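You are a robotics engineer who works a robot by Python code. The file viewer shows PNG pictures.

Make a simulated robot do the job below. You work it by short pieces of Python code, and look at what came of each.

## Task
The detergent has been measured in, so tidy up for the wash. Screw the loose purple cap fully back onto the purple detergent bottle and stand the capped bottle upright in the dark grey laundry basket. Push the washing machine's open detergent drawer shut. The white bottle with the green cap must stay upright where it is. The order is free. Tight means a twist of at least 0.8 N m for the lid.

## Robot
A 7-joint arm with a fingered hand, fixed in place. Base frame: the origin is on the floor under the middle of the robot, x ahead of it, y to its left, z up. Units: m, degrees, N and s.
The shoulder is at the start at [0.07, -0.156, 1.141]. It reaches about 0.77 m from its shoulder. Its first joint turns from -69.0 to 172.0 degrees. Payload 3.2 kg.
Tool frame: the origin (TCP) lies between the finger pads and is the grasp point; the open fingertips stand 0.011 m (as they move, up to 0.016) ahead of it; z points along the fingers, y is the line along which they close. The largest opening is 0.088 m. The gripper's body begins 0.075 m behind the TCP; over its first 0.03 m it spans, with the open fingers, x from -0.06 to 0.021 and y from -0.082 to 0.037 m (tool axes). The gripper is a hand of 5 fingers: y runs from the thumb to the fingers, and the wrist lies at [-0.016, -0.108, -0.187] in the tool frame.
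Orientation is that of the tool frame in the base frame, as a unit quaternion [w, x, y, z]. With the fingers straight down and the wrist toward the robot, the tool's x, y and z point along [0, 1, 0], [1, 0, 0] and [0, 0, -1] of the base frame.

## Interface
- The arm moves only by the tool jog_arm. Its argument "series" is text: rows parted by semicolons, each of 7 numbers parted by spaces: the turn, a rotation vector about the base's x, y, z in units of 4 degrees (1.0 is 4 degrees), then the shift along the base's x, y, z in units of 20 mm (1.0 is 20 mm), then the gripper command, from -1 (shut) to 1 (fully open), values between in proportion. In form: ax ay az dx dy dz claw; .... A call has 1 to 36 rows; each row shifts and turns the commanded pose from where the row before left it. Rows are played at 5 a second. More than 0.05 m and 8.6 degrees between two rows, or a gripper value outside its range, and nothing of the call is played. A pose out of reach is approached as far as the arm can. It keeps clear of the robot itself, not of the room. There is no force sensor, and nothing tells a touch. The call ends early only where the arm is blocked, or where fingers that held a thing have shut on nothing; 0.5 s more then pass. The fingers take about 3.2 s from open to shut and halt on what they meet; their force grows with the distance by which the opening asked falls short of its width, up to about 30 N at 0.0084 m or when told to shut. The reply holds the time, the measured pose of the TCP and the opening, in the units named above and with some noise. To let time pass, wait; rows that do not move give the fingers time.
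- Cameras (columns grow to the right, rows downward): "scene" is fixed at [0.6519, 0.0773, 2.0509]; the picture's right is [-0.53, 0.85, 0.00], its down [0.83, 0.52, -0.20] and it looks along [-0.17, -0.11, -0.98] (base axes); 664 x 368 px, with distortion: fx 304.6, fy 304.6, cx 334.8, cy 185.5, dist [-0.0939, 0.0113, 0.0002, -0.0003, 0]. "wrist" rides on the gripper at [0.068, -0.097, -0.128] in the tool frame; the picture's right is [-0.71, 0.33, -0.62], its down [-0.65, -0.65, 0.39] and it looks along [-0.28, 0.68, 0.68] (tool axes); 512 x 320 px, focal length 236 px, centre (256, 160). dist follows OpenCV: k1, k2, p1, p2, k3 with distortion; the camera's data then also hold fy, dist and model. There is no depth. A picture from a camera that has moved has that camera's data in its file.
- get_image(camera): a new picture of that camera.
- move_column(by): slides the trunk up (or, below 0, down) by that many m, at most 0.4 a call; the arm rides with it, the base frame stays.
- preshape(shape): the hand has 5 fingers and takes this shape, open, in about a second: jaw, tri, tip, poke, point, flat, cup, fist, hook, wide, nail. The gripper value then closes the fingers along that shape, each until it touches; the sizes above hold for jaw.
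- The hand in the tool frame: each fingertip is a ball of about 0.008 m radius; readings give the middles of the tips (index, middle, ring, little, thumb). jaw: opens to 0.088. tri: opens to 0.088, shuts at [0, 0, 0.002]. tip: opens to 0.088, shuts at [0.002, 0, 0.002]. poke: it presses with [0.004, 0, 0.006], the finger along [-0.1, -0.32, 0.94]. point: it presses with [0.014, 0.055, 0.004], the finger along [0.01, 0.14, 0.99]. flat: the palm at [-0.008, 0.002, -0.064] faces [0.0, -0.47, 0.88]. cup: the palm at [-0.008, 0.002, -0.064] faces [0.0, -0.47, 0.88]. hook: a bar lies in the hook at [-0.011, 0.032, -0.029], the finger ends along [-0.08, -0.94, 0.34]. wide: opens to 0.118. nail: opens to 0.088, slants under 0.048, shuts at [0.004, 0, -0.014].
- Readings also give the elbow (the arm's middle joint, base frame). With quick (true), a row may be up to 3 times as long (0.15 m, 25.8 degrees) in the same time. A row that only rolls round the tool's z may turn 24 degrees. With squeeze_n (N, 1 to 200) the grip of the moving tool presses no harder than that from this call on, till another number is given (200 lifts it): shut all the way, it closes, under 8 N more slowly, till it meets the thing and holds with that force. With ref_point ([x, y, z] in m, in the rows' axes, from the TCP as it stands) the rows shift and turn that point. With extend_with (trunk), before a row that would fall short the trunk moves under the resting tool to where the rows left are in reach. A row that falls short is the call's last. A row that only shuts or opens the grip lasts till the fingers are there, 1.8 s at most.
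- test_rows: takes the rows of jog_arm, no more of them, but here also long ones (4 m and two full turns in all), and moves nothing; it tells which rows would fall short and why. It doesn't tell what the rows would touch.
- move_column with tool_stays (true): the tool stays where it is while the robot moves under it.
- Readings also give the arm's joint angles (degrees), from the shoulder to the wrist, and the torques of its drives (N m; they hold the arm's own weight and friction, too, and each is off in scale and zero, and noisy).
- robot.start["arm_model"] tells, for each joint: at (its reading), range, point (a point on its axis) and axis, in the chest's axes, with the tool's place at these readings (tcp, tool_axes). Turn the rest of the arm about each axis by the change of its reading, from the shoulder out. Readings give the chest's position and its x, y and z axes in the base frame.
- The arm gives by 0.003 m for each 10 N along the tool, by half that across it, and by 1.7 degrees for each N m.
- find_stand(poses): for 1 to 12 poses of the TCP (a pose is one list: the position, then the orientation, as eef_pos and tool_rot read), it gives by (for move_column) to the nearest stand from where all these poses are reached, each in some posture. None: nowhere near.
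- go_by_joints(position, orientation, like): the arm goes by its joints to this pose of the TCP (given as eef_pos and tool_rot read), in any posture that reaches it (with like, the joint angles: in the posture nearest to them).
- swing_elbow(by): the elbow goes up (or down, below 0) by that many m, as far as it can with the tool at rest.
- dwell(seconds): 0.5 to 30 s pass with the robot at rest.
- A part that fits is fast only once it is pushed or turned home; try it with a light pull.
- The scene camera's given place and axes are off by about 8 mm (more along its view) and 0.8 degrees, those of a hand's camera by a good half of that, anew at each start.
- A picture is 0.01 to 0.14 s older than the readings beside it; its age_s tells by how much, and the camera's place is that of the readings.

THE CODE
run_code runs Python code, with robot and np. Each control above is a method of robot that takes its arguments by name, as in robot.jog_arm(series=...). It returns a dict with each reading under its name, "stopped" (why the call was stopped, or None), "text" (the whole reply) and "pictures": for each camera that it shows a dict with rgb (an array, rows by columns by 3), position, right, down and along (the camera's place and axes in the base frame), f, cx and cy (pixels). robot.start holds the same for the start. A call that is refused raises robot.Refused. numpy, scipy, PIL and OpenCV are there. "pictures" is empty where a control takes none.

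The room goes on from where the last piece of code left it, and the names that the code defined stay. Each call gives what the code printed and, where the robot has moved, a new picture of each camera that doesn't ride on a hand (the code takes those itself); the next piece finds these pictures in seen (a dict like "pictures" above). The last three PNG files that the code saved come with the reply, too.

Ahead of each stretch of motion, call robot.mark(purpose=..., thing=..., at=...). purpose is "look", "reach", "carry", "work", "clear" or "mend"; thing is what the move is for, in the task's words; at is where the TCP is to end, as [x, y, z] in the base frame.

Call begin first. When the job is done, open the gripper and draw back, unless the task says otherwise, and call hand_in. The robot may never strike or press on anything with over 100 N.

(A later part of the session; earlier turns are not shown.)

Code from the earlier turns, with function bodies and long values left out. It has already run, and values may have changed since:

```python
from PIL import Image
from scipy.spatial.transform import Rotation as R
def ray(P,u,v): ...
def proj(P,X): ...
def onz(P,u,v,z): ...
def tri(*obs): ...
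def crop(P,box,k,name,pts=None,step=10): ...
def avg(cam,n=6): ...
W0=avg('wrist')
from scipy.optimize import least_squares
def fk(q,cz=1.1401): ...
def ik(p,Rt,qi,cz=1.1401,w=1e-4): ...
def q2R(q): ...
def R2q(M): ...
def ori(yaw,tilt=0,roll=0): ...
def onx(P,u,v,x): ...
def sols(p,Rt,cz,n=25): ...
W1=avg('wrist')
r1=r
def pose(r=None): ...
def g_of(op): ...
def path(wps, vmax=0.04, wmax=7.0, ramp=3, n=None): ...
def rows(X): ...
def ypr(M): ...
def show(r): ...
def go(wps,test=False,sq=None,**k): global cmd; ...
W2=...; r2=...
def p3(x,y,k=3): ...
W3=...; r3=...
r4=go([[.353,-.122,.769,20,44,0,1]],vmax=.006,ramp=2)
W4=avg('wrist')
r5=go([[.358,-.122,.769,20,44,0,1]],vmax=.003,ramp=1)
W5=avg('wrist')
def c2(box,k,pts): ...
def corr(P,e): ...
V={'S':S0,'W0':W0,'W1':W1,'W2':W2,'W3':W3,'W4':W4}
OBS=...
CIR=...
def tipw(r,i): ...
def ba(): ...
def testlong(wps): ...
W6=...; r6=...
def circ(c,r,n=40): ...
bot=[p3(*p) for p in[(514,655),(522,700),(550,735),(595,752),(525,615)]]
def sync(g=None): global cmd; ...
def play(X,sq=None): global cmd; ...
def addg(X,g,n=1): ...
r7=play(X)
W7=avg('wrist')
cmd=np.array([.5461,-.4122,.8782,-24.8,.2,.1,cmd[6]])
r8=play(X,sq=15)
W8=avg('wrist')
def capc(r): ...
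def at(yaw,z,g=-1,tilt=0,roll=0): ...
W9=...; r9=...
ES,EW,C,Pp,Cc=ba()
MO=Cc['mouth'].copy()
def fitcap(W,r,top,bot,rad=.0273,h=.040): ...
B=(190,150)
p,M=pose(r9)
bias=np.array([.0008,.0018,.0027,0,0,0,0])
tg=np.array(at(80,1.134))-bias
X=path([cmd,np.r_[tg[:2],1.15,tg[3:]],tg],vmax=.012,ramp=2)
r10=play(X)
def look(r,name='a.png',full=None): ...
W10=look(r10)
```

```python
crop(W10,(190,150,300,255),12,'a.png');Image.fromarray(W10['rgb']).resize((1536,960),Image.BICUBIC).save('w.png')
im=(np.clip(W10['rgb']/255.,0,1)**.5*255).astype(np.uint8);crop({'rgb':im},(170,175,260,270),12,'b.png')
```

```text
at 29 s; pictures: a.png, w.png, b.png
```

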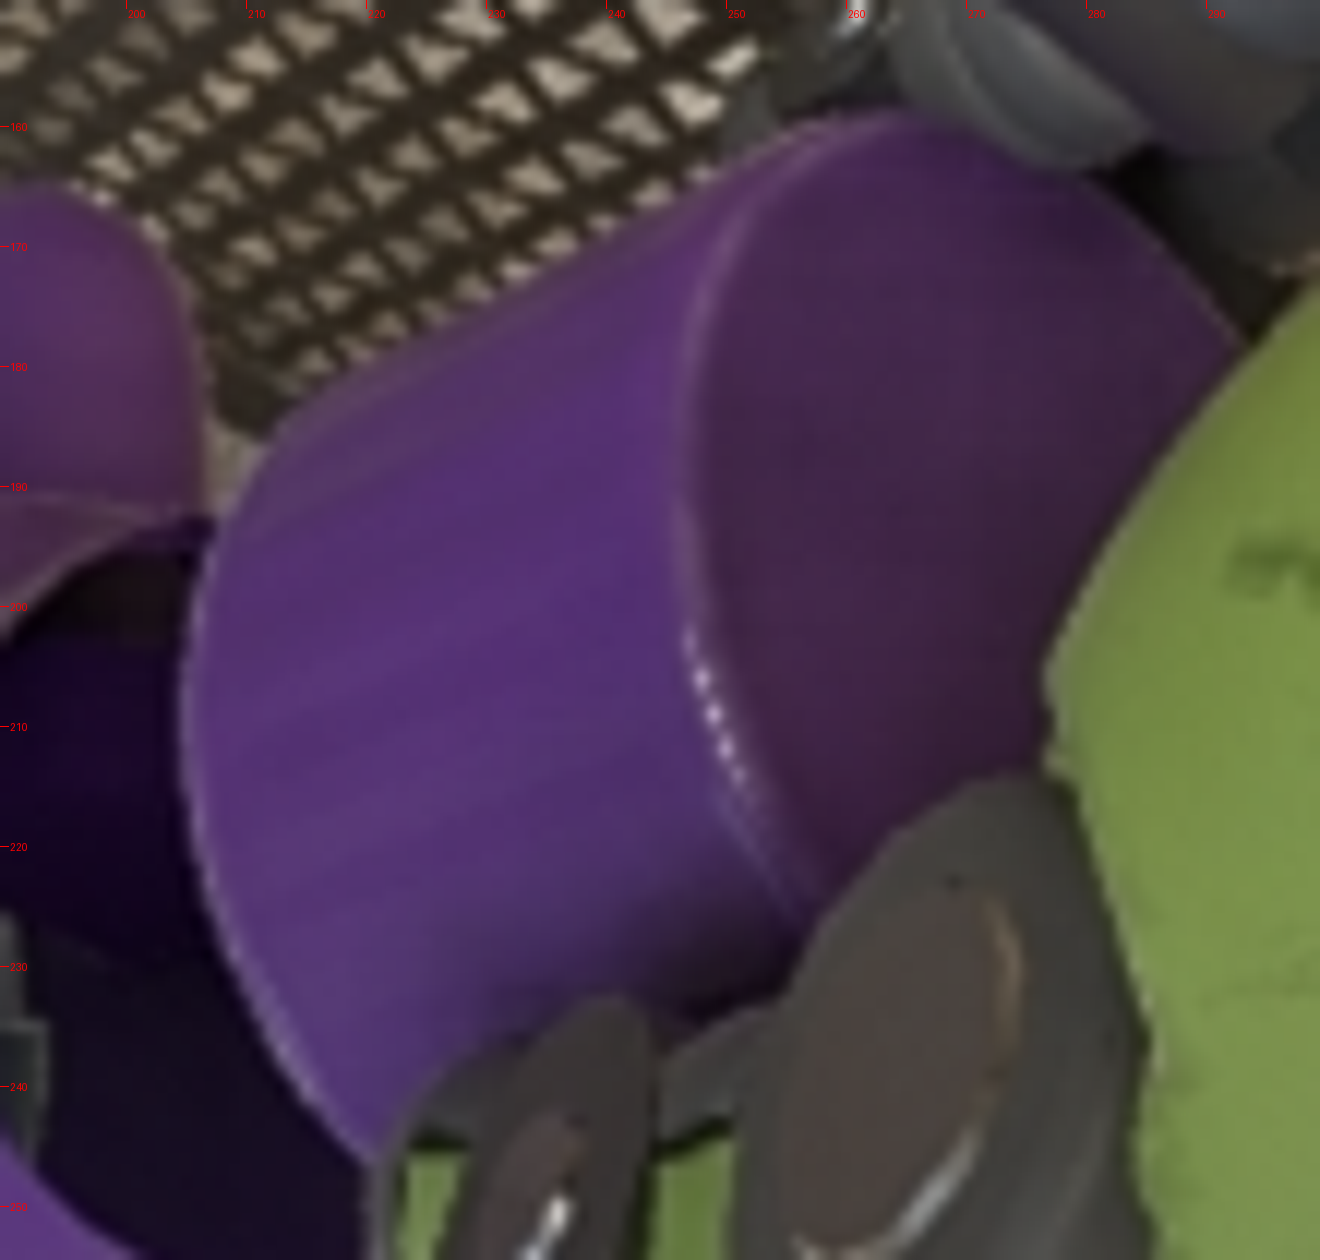

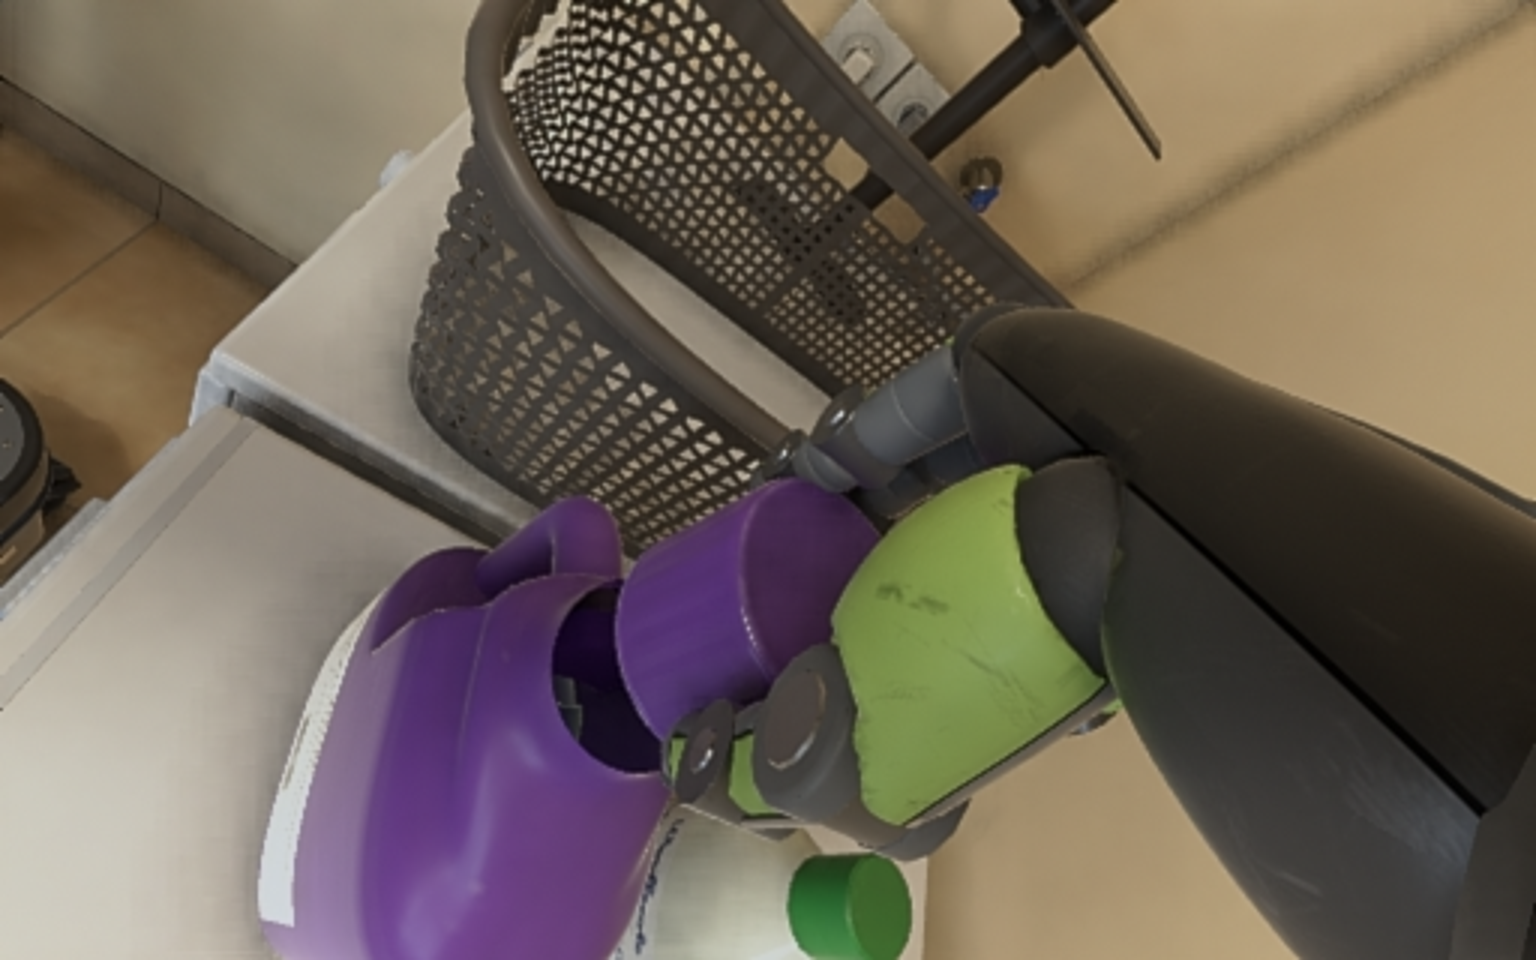

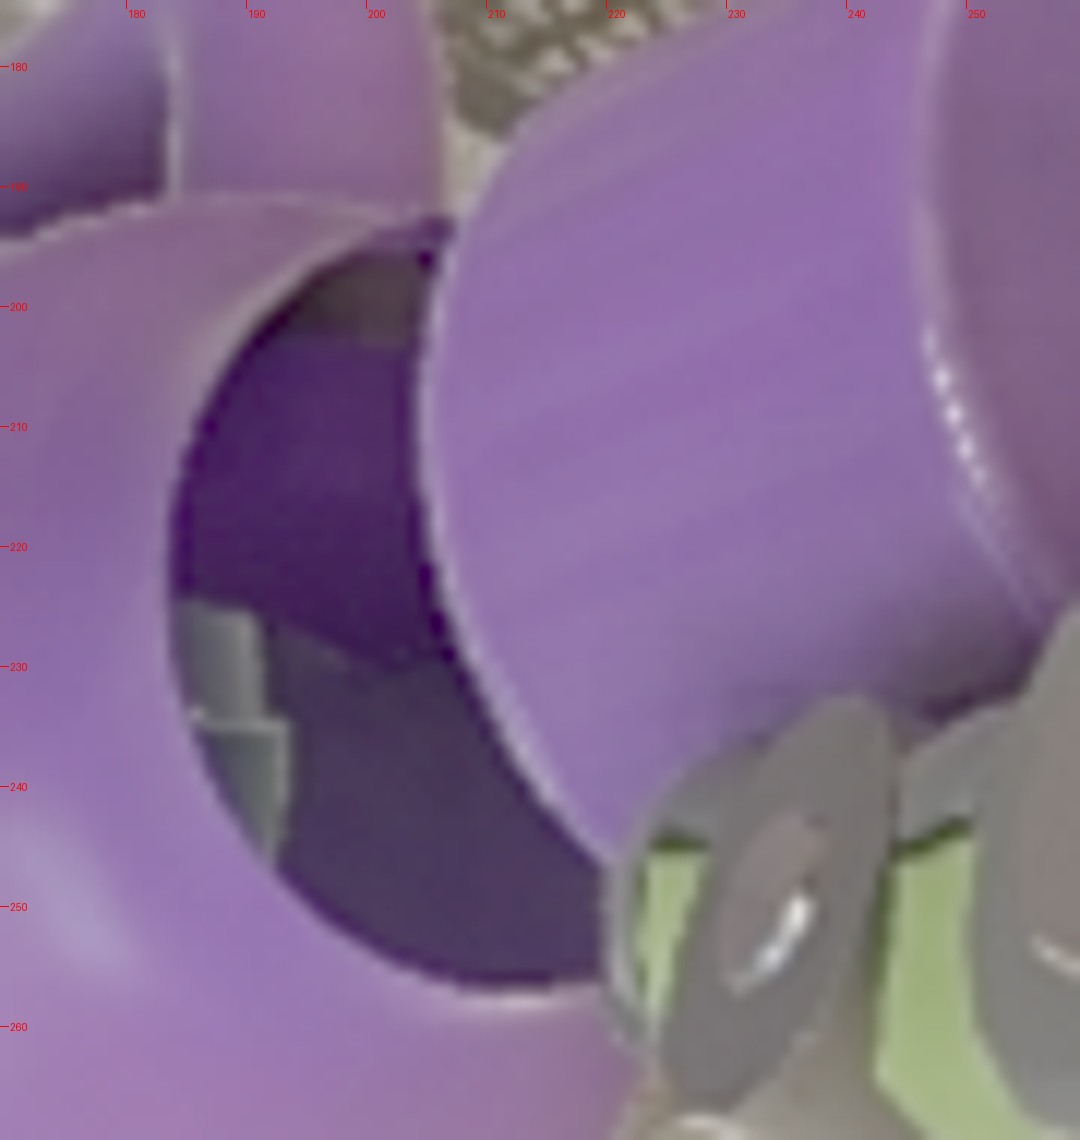

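```python
def fitcap(W,r,top,bot,rad=.0273,h=.040,zp=.02,zs=.01):
    Q=corr(W,EW);p,M=pose(r)
    def f(x):
        Rc=R.from_rotvec([x[3],x[4],0]).as_matrix();out=[]
        for pts,z in((top,-h),(bot,0)):
            A=proj(Q,p+(x[:3]+circ([0,0,z],rad,720)@Rc.T)@M.T)
            for uv in pts:
                i=np.argmin(np.linalg.norm(A-uv,axis=1));d=A[(i+1)%720]-A[i-1];d/=np.linalg.norm(d);w_=uv-A[i];out.append((d[0]*w_[1]-d[1]*w_[0])/.6)
        tp=(np.array(r['fingertips'])[[0,1,4]]-x[:3])@Rc
        return np.r_[out,x[3:5]/np.radians(10),(x[2]-zp)/zs,(np.linalg.norm(tp[:,:2],axis=1)-.034)/.0007]
    s=least_squares(f,[0,0,zp,0,0],x_scale=.01);x=s.x
    print('cap bottom centre (tool)',x[:3],'tilt',np.degrees(x[3:]),'rms',np.sqrt(np.mean(s.fun**2)).round(2),'world',p+M@x[:3],'axis',-M@R.from_rotvec([x[3],x[4],0]).as_matrix()[:,2]);return x
x8=fitcap(W8,r8,c2(B,12,[(850,135),(1000,182),(1100,255),(1190,365),(740,155),(620,270),(560,430),(550,580),(575,730),(640,880),(710,980)]),c2(B,12,[(215,470),(160,590),(134,730),(145,860),(195,990),(260,1095),(335,1170)]))
x9=fitcap(W9,r9,c2(B,12,[(850,119),(1000,167),(1100,243),(1185,350),(730,150),(620,255),(560,420),(547,580),(570,740),(635,890)]),c2(B,12,[(200,465),(148,575),(120,720),(133,850),(180,985),(245,1085),(320,1160)]))
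x10=fitcap(W10,r10,c2(B,12,[(890,108),(1100,182),(1170,250),(1240,340),(800,140),(730,235),(688,380),(680,520),(703,680),(750,820),(795,910)]),c2(B,12,[(255,465),(205,570),(180,710),(190,850),(230,985),(290,1085),(360,1160)]))
def jac(r):
    q=np.array(r['joint angles']);p,M,_=fk(q);J=np.zeros((6,7))
    for i in range(7):
        d=q.copy();d[i]+=.01;p2,M2,_=fk(d);J[:,i]=np.r_[p2-p,R.from_matrix(M2@M.T).as_rotvec()]/np.radians(.01)
    return J
def wrench(r,rb):
    dt=np.array(r['joint torques'])-np.array(rb['joint torques']);w=1/np.array([.8,.8,.3,.3,.12,.12,.05])
    return np.linalg.lstsq(jac(r).T*w[:,None],dt*w,rcond=None)[0]
print('wrench by hand',wrench(r10,r9),'mouth',MO)
mp=c2((170,175),12,[(400,220),(300,275),(230,360),(180,470),(166,600),(195,740),(270,870),(380,960),(490,993),(590,985)])
Q=corr(W10,EW);s=least_squares(lambda c:[np.linalg.norm(onz(Q,*uv,MO[2])[:2]-c)-MO[3] for uv in mp],MO[:2]);print('mouth now',s.x)
```

```text
cap bottom centre (tool) [-0.0012 -0.0025  0.0273] tilt [-0.7944  2.6927] rms 0.6 world [ 0.5475 -0.4072  0.8506] axis [-0.0285 -0.0317  0.9991]
cap bottom centre (tool) [-0.0003 -0.0019  0.0255] tilt [-1.7619  3.8789] rms 1.1 world [ 0.5835 -0.1388  1.1448] axis [ 0.0613 -0.042   0.9972]
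cap bottom centre (tool) [-0.0001 -0.0031  0.0214] tilt [2.5385 6.1918] rms 1.21 world [ 0.5805 -0.1378  1.1323] axis [0.0941 0.0238 0.9953]
wrench by hand [ 36.9371  -3.9954 -20.4011  -1.0576   7.5808   4.7241] mouth [ 0.5811 -0.1414  1.1023  0.0255]
mouth now [ 0.5797 -0.1401]
at 29 s; pictures: none, as the robot has not moved
```

```python
tg=cmd.copy();tg[2]=1.157;tg[0]-=.0005
robot.mark(purpose='mend',thing='purple cap',at=list(tg[:3]))
r11=play(path([cmd,tg],vmax=.012,ramp=2))
W11=look(r11,'b.png');crop(W11,(190,150,300,255),12,'a.png')
def gam(W):return {'rgb':(np.clip(W['rgb']/255.,0,1)**.5*255).astype(np.uint8)}
crop(gam(W11),(170,175,260,270),12,'c.png')
```

```text
t 29.9 pos [0.5836, -0.1393, 1.1589] ypr [79.9 -0.   0. ] open 0.0482 stopped None 
  q [121.5, 27.8, 45.8, 43.5, -15.7, -82.7, -75.8] tq [17.52, -1.96, 3.41, -2.72, 1.05, 0.33, 0.06] chest 1.2118
  tips [[0.0106, 0.0316, 0.0034], [-0.0098, 0.0303, 0.0029], [-0.0293, -0.0035, -0.0555], [-0.0421, -0.0053, -0.0603], [-0.0001, -0.0364, 0.0025]]
  mouth in tool [ 0.0021 -0.0025  0.0566] meas-cmd [0.004  0.0018 0.0019] [-0.1 -0.   0. ]
at 30 s; pictures: scene, b.png, a.png, c.png
```

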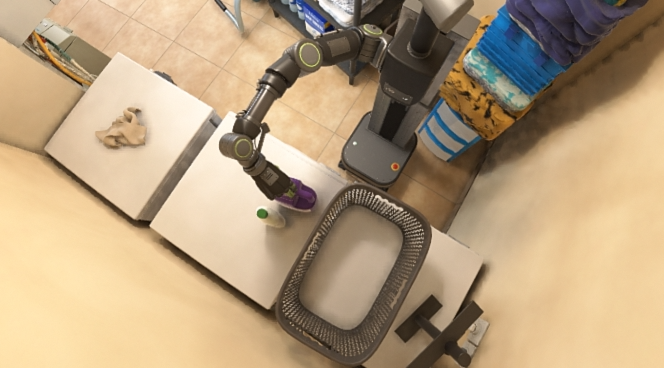

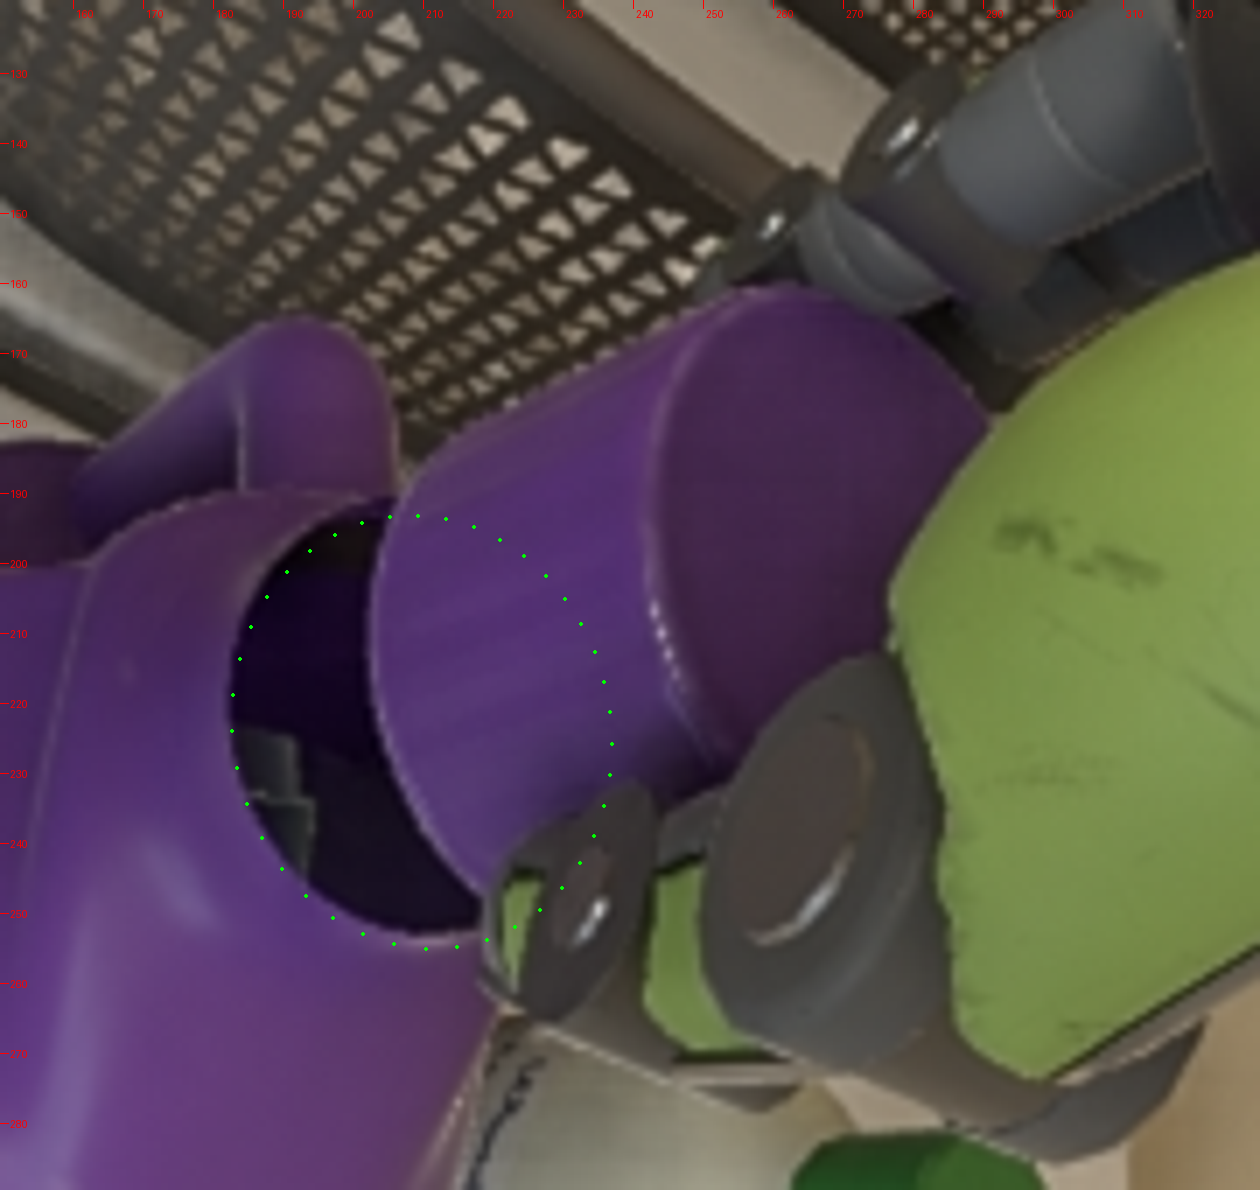

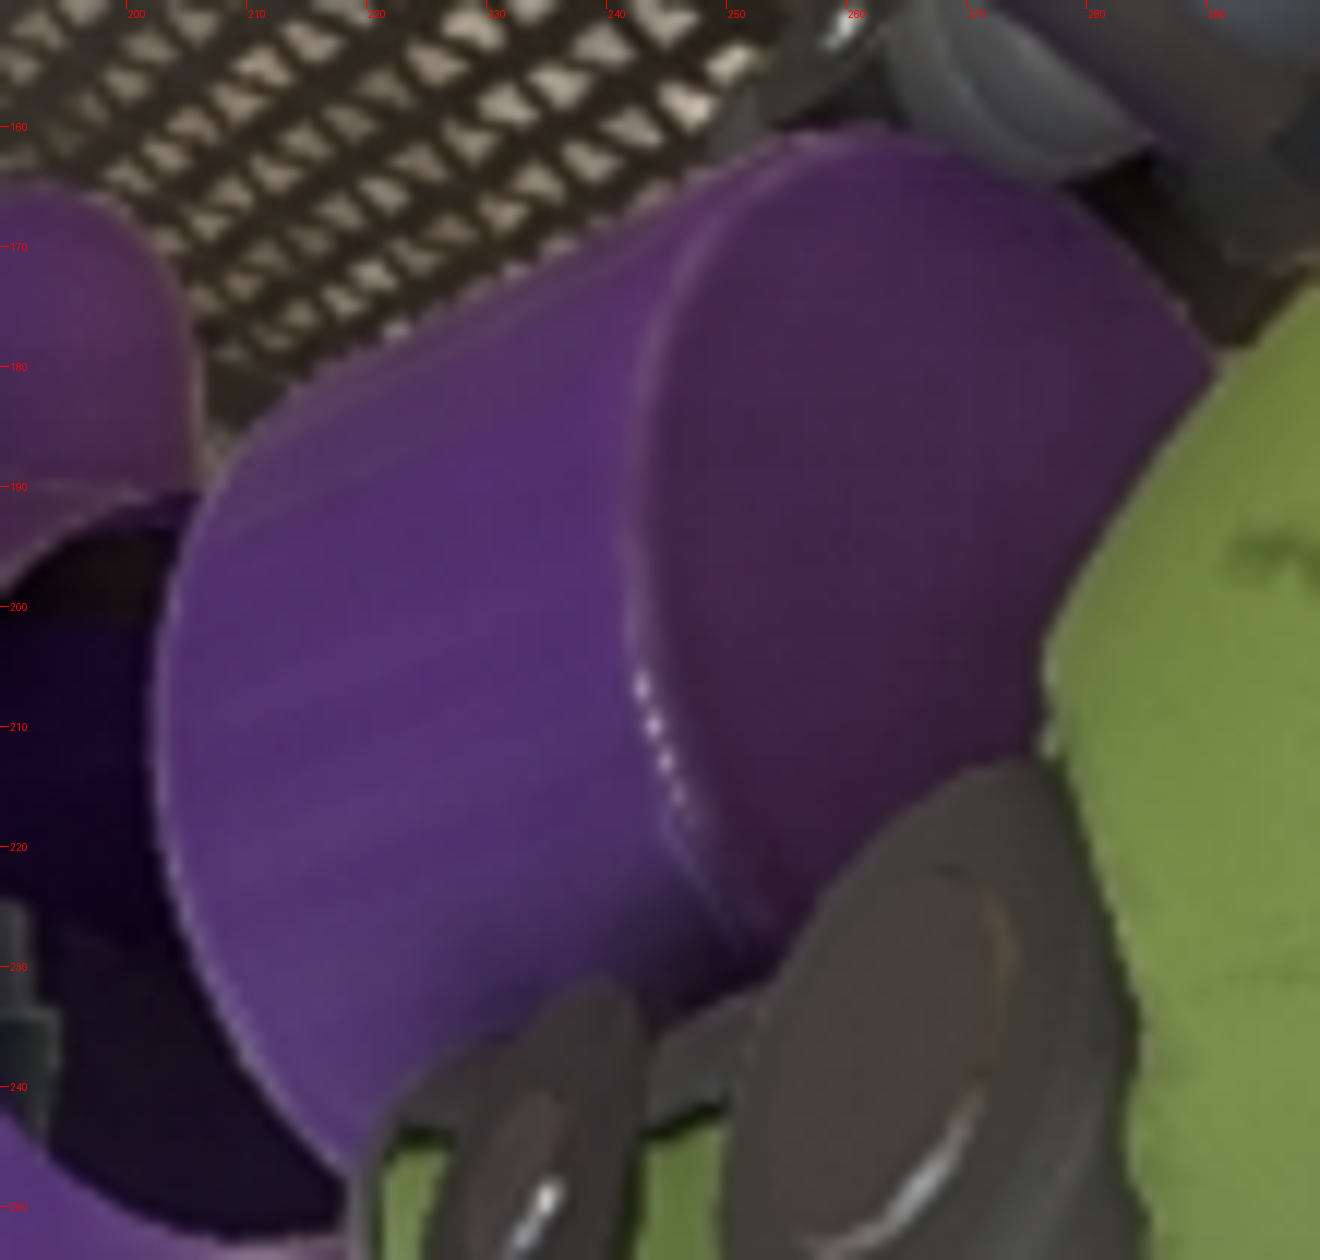

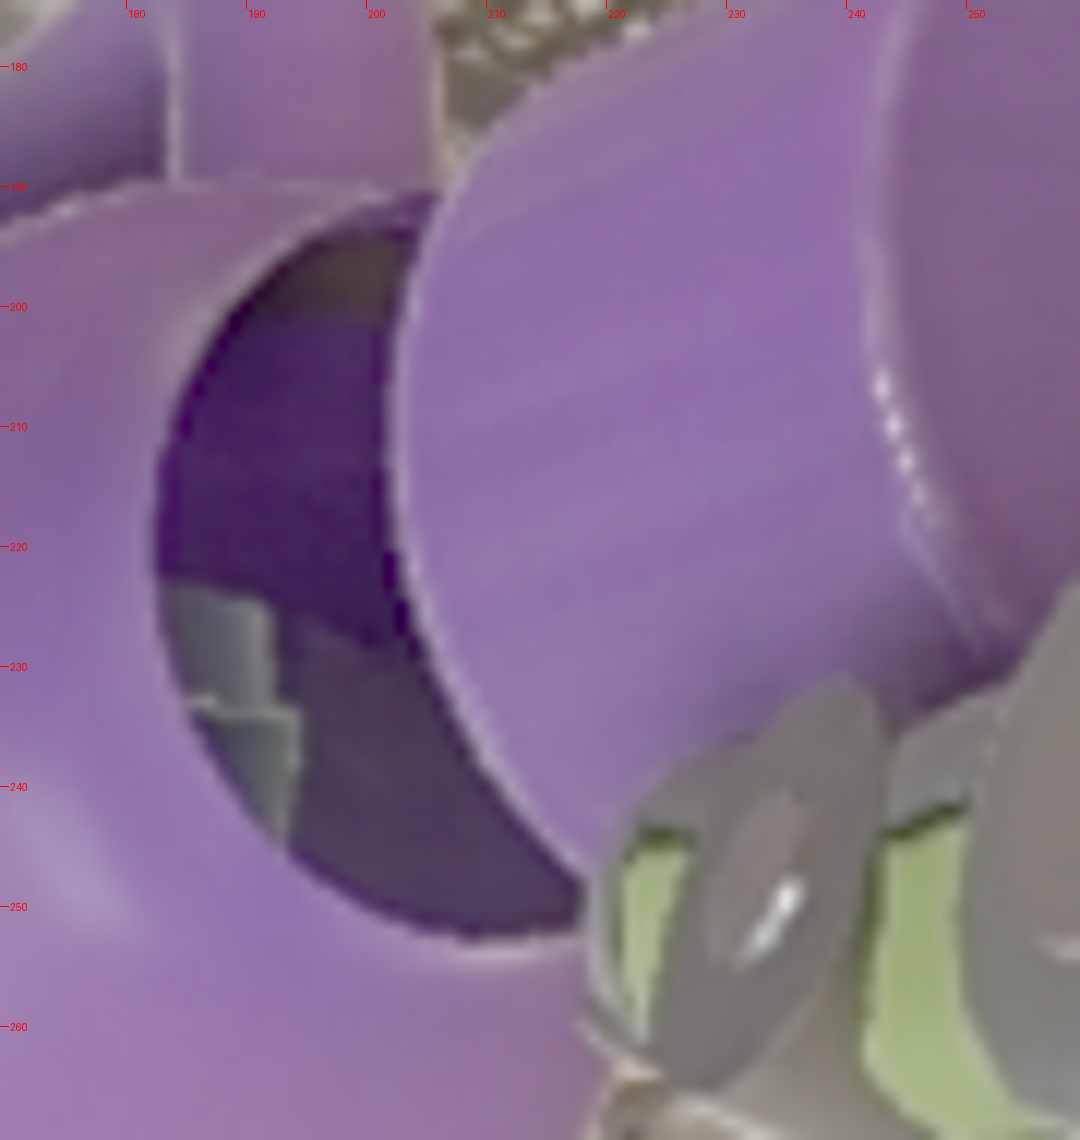

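```python
x11=fitcap(W11,r11,c2(B,12,[(860,128),(1080,208),(1150,272),(1212,360),(770,155),(690,245),(642,390),(628,520),(645,690),(690,830),(740,940)]),c2(B,12,[(225,470),(175,590),(152,730),(163,860),(205,990),(270,1100),(335,1168)]))
mp=c2((170,175),12,[(400,198),(300,245),(220,335),(170,440),(153,560),(185,705),(270,840),(380,915),(490,945),(570,930)])
Q=corr(W11,EW);s=least_squares(lambda c:[np.linalg.norm(onz(Q,*uv,MO[2])[:2]-c)-MO[3] for uv in mp],MO[:2]);print('mouth now',s.x,s.fun)
Q=corr(W9,EW);s=least_squares(lambda c:[np.linalg.norm(onz(Q,*uv,MO[2])[:2]-c)-MO[3] for uv in CIR['mouth']['W9']],MO[:2]);print('mouth W9',s.x,s.fun)
for W,r in((W9,r9),(W10,r10),(W11,r11)):
    p,M=pose(r);print(M.T@(W['position']-p),M.T@W['along'])
print(tri((corr(W9,EW),*p3(842,903)),(C['S'],261.2,213.3)))
crop(W11,(60,260,330,320),5,'a.png',pts=proj(corr(W11,EW),[Pp['green'],Pp['labelTR'],Pp['labelBR']]))
crop(W9,(60,260,330,320),5,'b.png',pts=proj(corr(W9,EW),[Pp['green'],Pp['labelTR'],Pp['labelBR']]))
```

```text
cap bottom centre (tool) [ 0.0025 -0.0028  0.0228] tilt [1.0045 5.6725] rms 0.72 world [ 0.5806 -0.1417  1.1361] axis [ 0.1004 -0.0001  0.9949]
mouth now [ 0.58   -0.1399] [ 0.0006  0.0002 -0.0003 -0.0002  0.     -0.0001  0.0001  0.0001  0.0004  0.    ]
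mouth W9 [ 0.5812 -0.1412] [-0.0001  0.0001  0.0001 -0.     -0.0003 -0.     -0.      0.0001  0.0002  0.0001 -0.     -0.0001]
[ 0.0668 -0.0975 -0.1268] [-0.2786  0.6826  0.6756]
[ 0.0677 -0.096  -0.1266] [-0.2776  0.679   0.6796]
[ 0.0701 -0.0965 -0.1271] [-0.2771  0.6817  0.6771]
(array([ 0.695 , -0.1703,  1.0886]), [0.0001, 0.0001])
at 30 s; pictures: a.png, b.png
```

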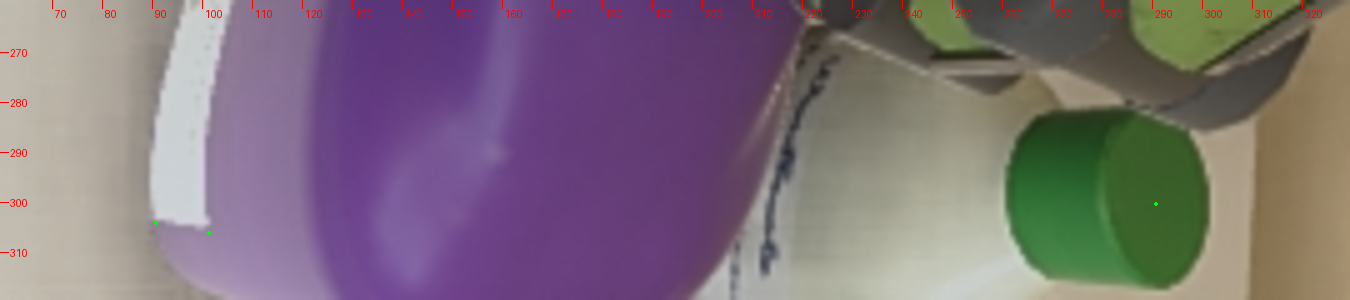

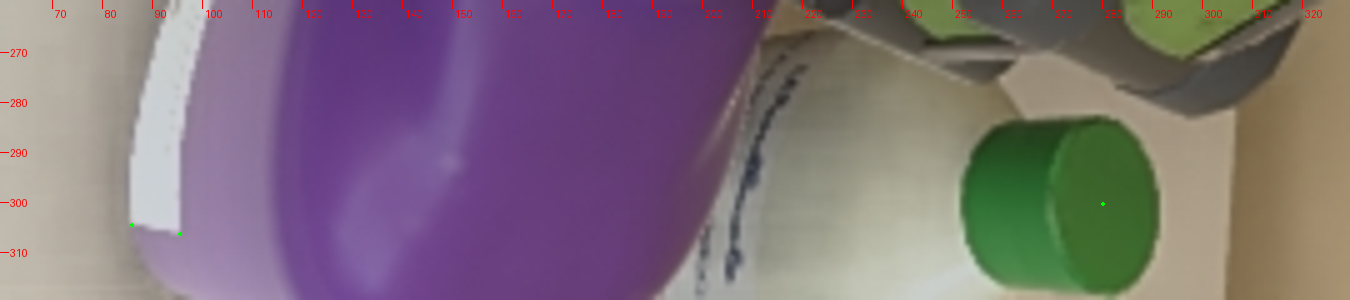

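```python
prs=[(W0,robot.start),(W1,r1),(W2,r2),(W3,r3),(W4,r4),(W5,r5),(W6,r6),(W7,r7),(W8,r8),(W9,r9),(W10,r10),(W11,r11)]
mt=np.array([[pose(r)[1].T@v for v in(W['position']-pose(r)[0],W['right'],W['down'],W['along'])] for W,r in prs]);print(mt.mean(0),mt.std(0))
print([robot.get_image(camera='wrist')['pictures']['wrist']['position'] for _ in range(3)])
m=mt.mean(0);U,_,Vt=np.linalg.svd(m[1:]);Rm=U@Vt
CT=corr({'position':m[0],'right':Rm[0],'down':Rm[1],'along':Rm[2],'f':W0['f'],'cx':256.,'cy':160.},EW)
for W,r in prs:
    p,M=pose(r);pf,Mf,_=fk(np.array(r['joint angles']),r['chest position'][2]);print((p-pf).round(4),(W['position']-M@m[0]-pf).round(4))
crop(gam(W7),(190,150,300,255),12,'a.png');crop(gam(W11),(190,150,300,255),12,'b.png')
```

```text
[[ 0.068  -0.0974 -0.1267]
 [-0.7076  0.3314 -0.6241]
 [-0.6493 -0.6532  0.3894]
 [-0.2787  0.6808  0.6774]] [[0.0011 0.0007 0.0007]
 [0.0009 0.0015 0.0011]
 [0.0009 0.0011 0.0015]
 [0.0013 0.0013 0.0013]]
[array([ 0.4977, -0.222 ,  1.286 ]), array([ 0.4977, -0.222 ,  1.286 ]), array([ 0.4977, -0.222 ,  1.286 ])]
[ 0.0005 -0.0023 -0.0008] [ 0.0005 -0.0026 -0.0015]
[-0.0011 -0.003  -0.0014] [-0.0007 -0.0034 -0.0014]
[-0.0013 -0.002   0.0002] [-0.0019 -0.0003  0.0003]
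[ 0.0001  0.     -0.0013] [-0.0014 -0.0013 -0.0016]
[-0.     -0.0023 -0.0002] [-0.0008 -0.0013 -0.0012]
[-0.0021 -0.0004 -0.0007] [-0.0021 -0.0008 -0.0012]
[ 0.0011 -0.0014 -0.0009] [ 0.0011 -0.0024 -0.0003]
[ 0.0004 -0.0012 -0.0013] [ 0.0003 -0.0009 -0.0003]
[ 0.0011 -0.0005 -0.0002] [ 0.0006 -0.0016 -0.0016]
[ 0.0007 -0.0018 -0.0007] [ 0.0019 -0.0021 -0.0006]
[-0.0032  0.0009  0.001 ] [-0.0026  0.0021  0.001 ]
[ 0.0025 -0.0024 -0.0011] [ 0.0006 -0.0011 -0.0008]
at 30 s; pictures: a.png, b.png
```

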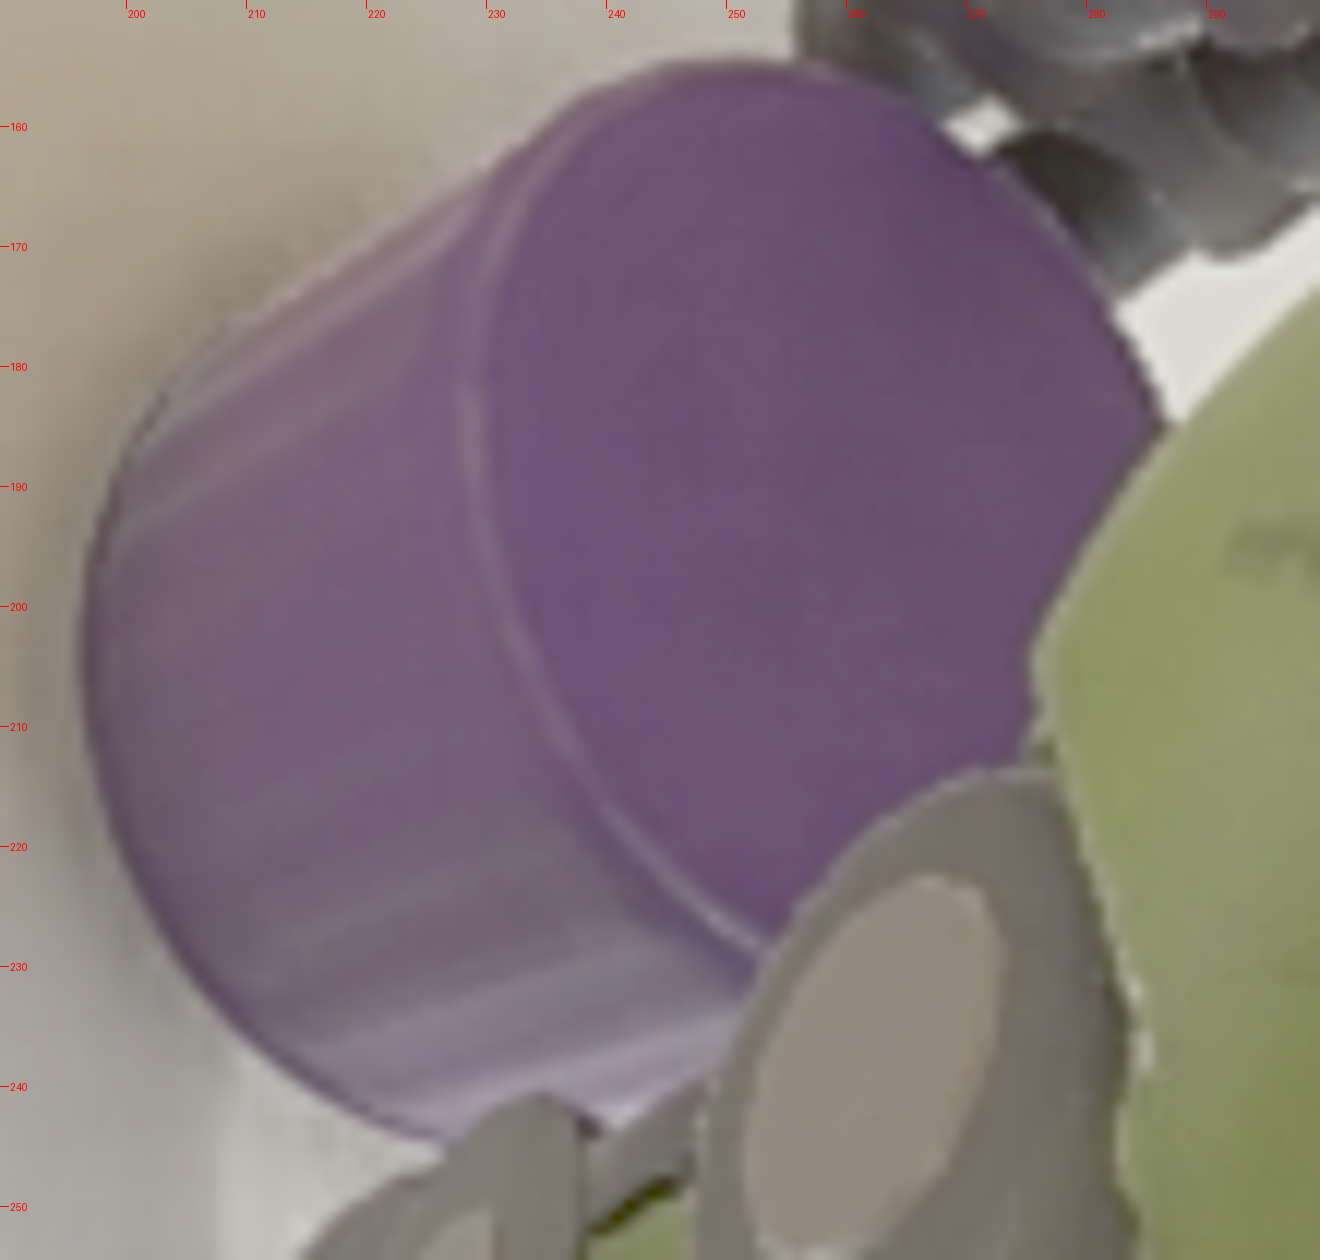

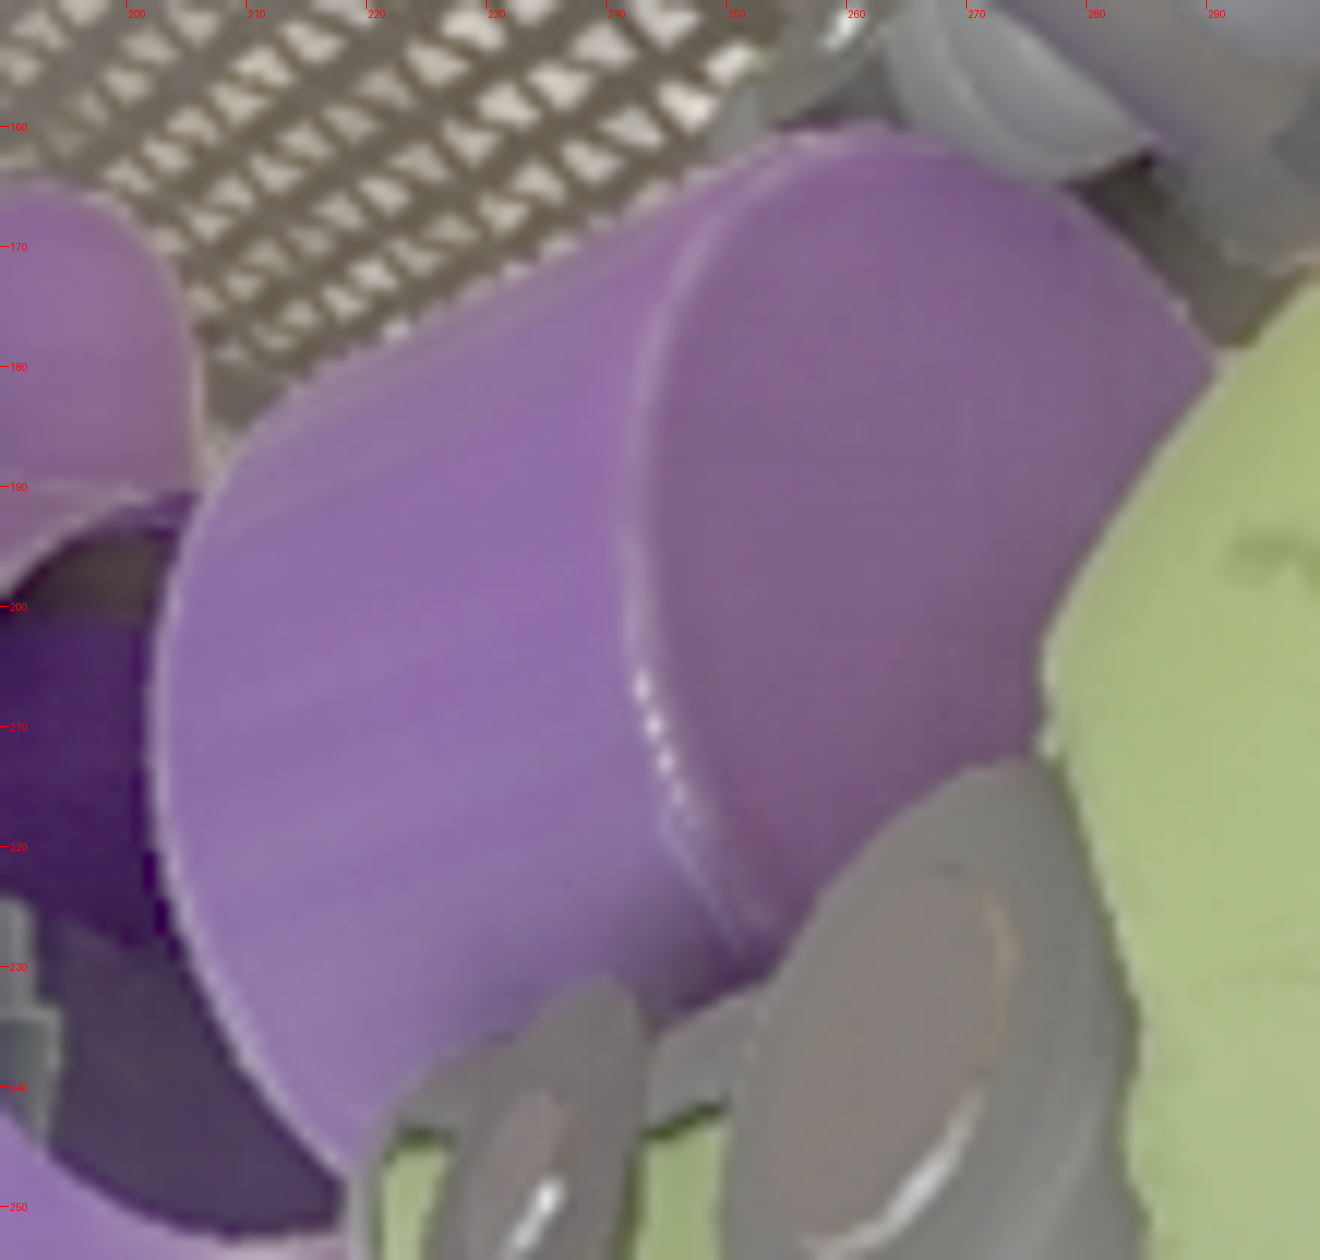

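```python
D={}
D[6]=(CIR['cap']['W6'],bot,r6,W6)
D[7]=(c2(B,12,[(730,57),(870,80),(1000,175),(1110,300),(1160,420),(590,105),(510,205),(470,380),(485,540),(545,710),(630,845),(740,935)]),c2(B,12,[(140,435),(95,540),(77,660),(95,810),(150,950),(240,1060),(340,1118),(430,1142)]),r7,W7)
D[8]=(c2(B,12,[(850,135),(1000,182),(1100,255),(1190,365),(740,155),(620,270),(560,430),(550,580),(575,730),(640,880),(710,980)]),c2(B,12,[(215,470),(160,590),(134,730),(145,860),(195,990),(260,1095),(335,1170)]),r8,W8)
D[9]=(c2(B,12,[(850,119),(1000,167),(1100,243),(1185,350),(730,150),(620,255),(560,420),(547,580),(570,740),(635,890)]),c2(B,12,[(200,465),(148,575),(120,720),(133,850),(180,985),(245,1085),(320,1160)]),r9,W9)
D[10]=(c2(B,12,[(890,108),(1100,182),(1170,250),(1240,340),(800,140),(730,235),(688,380),(680,520),(703,680),(750,820),(795,910)]),c2(B,12,[(255,465),(205,570),(180,710),(190,850),(230,985),(290,1085),(360,1160)]),r10,W10)
D[11]=(c2(B,12,[(860,124),(1080,205),(1150,270),(1215,360),(780,160),(695,255),(645,390),(632,520),(645,690),(690,830),(740,940)]),c2(B,12,[(220,468),(170,590),(148,730),(160,860),(202,990),(268,1100),(335,1170)]),r11,W11)
def cres(c,Rc,rad,z,pts):
    A=proj(CT,c+circ([0,0,z],rad,720)@Rc.T);out=[]
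    for uv in pts:
        i=np.argmin(np.linalg.norm(A-uv,axis=1));d=A[(i+1)%720]-A[i-1];d/=np.linalg.norm(d);w_=uv-A[i];out.append((d[0]*w_[1]-d[1]*w_[0])/.5)
    return np.array(out)
def hp(r,W):
    p,M=pose(r);return (p+W['position']-M@m[0])/2,M
ks=list(D)
def f(x):
    rt,rb,h,rtip=x[:4];cw=x[4:7];out=[[(cw[2]-.851)/.001]]
    for j,k in enumerate(ks):
        top,bt,r,W=D[k];y=x[7+5*j:12+5*j];Rc=R.from_rotvec([y[3],y[4],0]).as_matrix();p,M=hp(r,W)
        out+=[cres(y[:3],Rc,rt,-h,top),cres(y[:3],Rc,rb,0,bt)]
        if k<=7: out+=[(M@Rc[:,2])[:2]/.003,(p+M@y[:3]-cw)/.0007]
        else:
            tp=(np.array(r['fingertips'])[[0,1,4]]-y[:3])@Rc;out+=[(np.linalg.norm(tp[:,:2],axis=1)-rtip)/.0007]
    return np.concatenate(out)
x0=np.r_[.027,.0275,.04,.034,.5488,-.409,.851,0,.007,.093,0,0,0,.002,.03,0,0,[0,-.002,.025,0,0]*4]
s=least_squares(f,x0,x_scale=.01);sd=np.sqrt(np.diag(np.linalg.inv(s.jac.T@s.jac)));print(s.x[:7],np.sqrt(np.mean(s.fun**2)));SH=s.x[:4]
for j,k in enumerate(ks):
    y=s.x[7+5*j:12+5*j];p,M=hp(*D[k][2:]);print(k,y[:3],np.degrees(y[3:]).round(1),'sd',sd[7+5*j:10+5*j],np.degrees(sd[10+5*j:12+5*j]).round(1),'world',p+M@y[:3])
def fitmouth(pts,r,W):
    p,M=hp(r,W);g=least_squares(lambda c:np.r_[cres(c,M.T,MO[3],0,pts),((p+M@c)[2]-MO[2])/.001],M.T@(MO[:3]-p),x_scale=.01);print('mouth tool',g.x,'world',p+M@g.x,'hand',p);return g.x
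fitmouth(CIR['mouth']['W9'],r9,W9);fitmouth(mp,r11,W11)
```

```text
[ 0.0274  0.028   0.0409  0.0345  0.5494 -0.4099  0.8499] 0.9641300214751448
6 [-0.0002  0.0089  0.094 ] [-0.3  0.1] sd [0.0003 0.0004 0.0008] [0.2 0.2] world [ 0.5497 -0.4098  0.8501]
7 [0.0021 0.0024 0.0322] [0.8 0. ] sd [0.0003 0.0004 0.0006] [0.2 0.2] world [ 0.5492 -0.41    0.8491]
8 [-0.0019 -0.0017  0.0275] [-1.2  1.5] sd [0.0003 0.0004 0.0007] [0.4 0.5] world [ 0.5477 -0.4088  0.8497]
9 [-0.0004 -0.0012  0.0273] [-2.   2.6] sd [0.0004 0.0004 0.0007] [0.4 0.5] world [ 0.5844 -0.1383  1.143 ]
10 [-0.0015 -0.0028  0.0229] [2.1 4.8] sd [0.0003 0.0004 0.0007] [0.4 0.5] world [ 0.5823 -0.1372  1.1308]
11 [-0.0006 -0.0026  0.0251] [0.2 5.4] sd [0.0004 0.0004 0.0007] [0.4 0.5] world [ 0.5828 -0.1413  1.134 ]
mouth tool [ 0.0029 -0.0052  0.068 ] world [ 0.5805 -0.1416  1.1023] hand [ 0.5842 -0.137   1.1703]
mouth tool [ 0.0013 -0.0027  0.0562] world [ 0.5809 -0.1411  1.1029] hand [ 0.5827 -0.1387  1.1591]
at 30 s; pictures: none, as the robot has not moved
```

```python
MO[:2]=[.5808,-.1413]
off=np.array([-.0006,-.0026,.025]);bias=np.array([.0027,.0022,.0022,0,0,0,0])
A=lambda *a,**k:np.array(at(*a,**k))-bias
X=np.array([cmd,A(80,1.135,roll=-2.5),A(80,1.135,roll=-5),A(80,1.134,roll=-5),A(80,1.131,roll=-5),A(80,1.128,roll=-5),A(80,1.125,roll=-5)])
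robot.mark(purpose='carry',thing='purple cap',at=list(X[-1,:3]))
r12=play(X);W12=look(r12,'b.png');print(hp(r12,W12)[0])
```

```text
t 31.6 pos [0.5775, -0.1378, 1.1493] ypr [79.9  0.1 -4.9] open 0.0478 stopped None 
  q [126.8, 33.8, 44.1, 57.3, -18.5, -73.0, -76.4] tq [15.67, -2.47, 4.25, -3.2, 1.04, 0.2, -0.03] chest 1.2119
  tips [[0.0106, 0.0316, 0.0034], [-0.0086, 0.0317, 0.0031], [-0.0293, -0.0035, -0.0555], [-0.0421, -0.0053, -0.0603], [-0.0018, -0.0359, 0.0015]]
  mouth in tool [ 0.0002 -0.0029  0.0471] meas-cmd [0.0017 0.0027 0.0016] [-0.1   0.09  0.06]
[ 0.5783 -0.1378  1.1496]
at 32 s; pictures: scene, b.png
```

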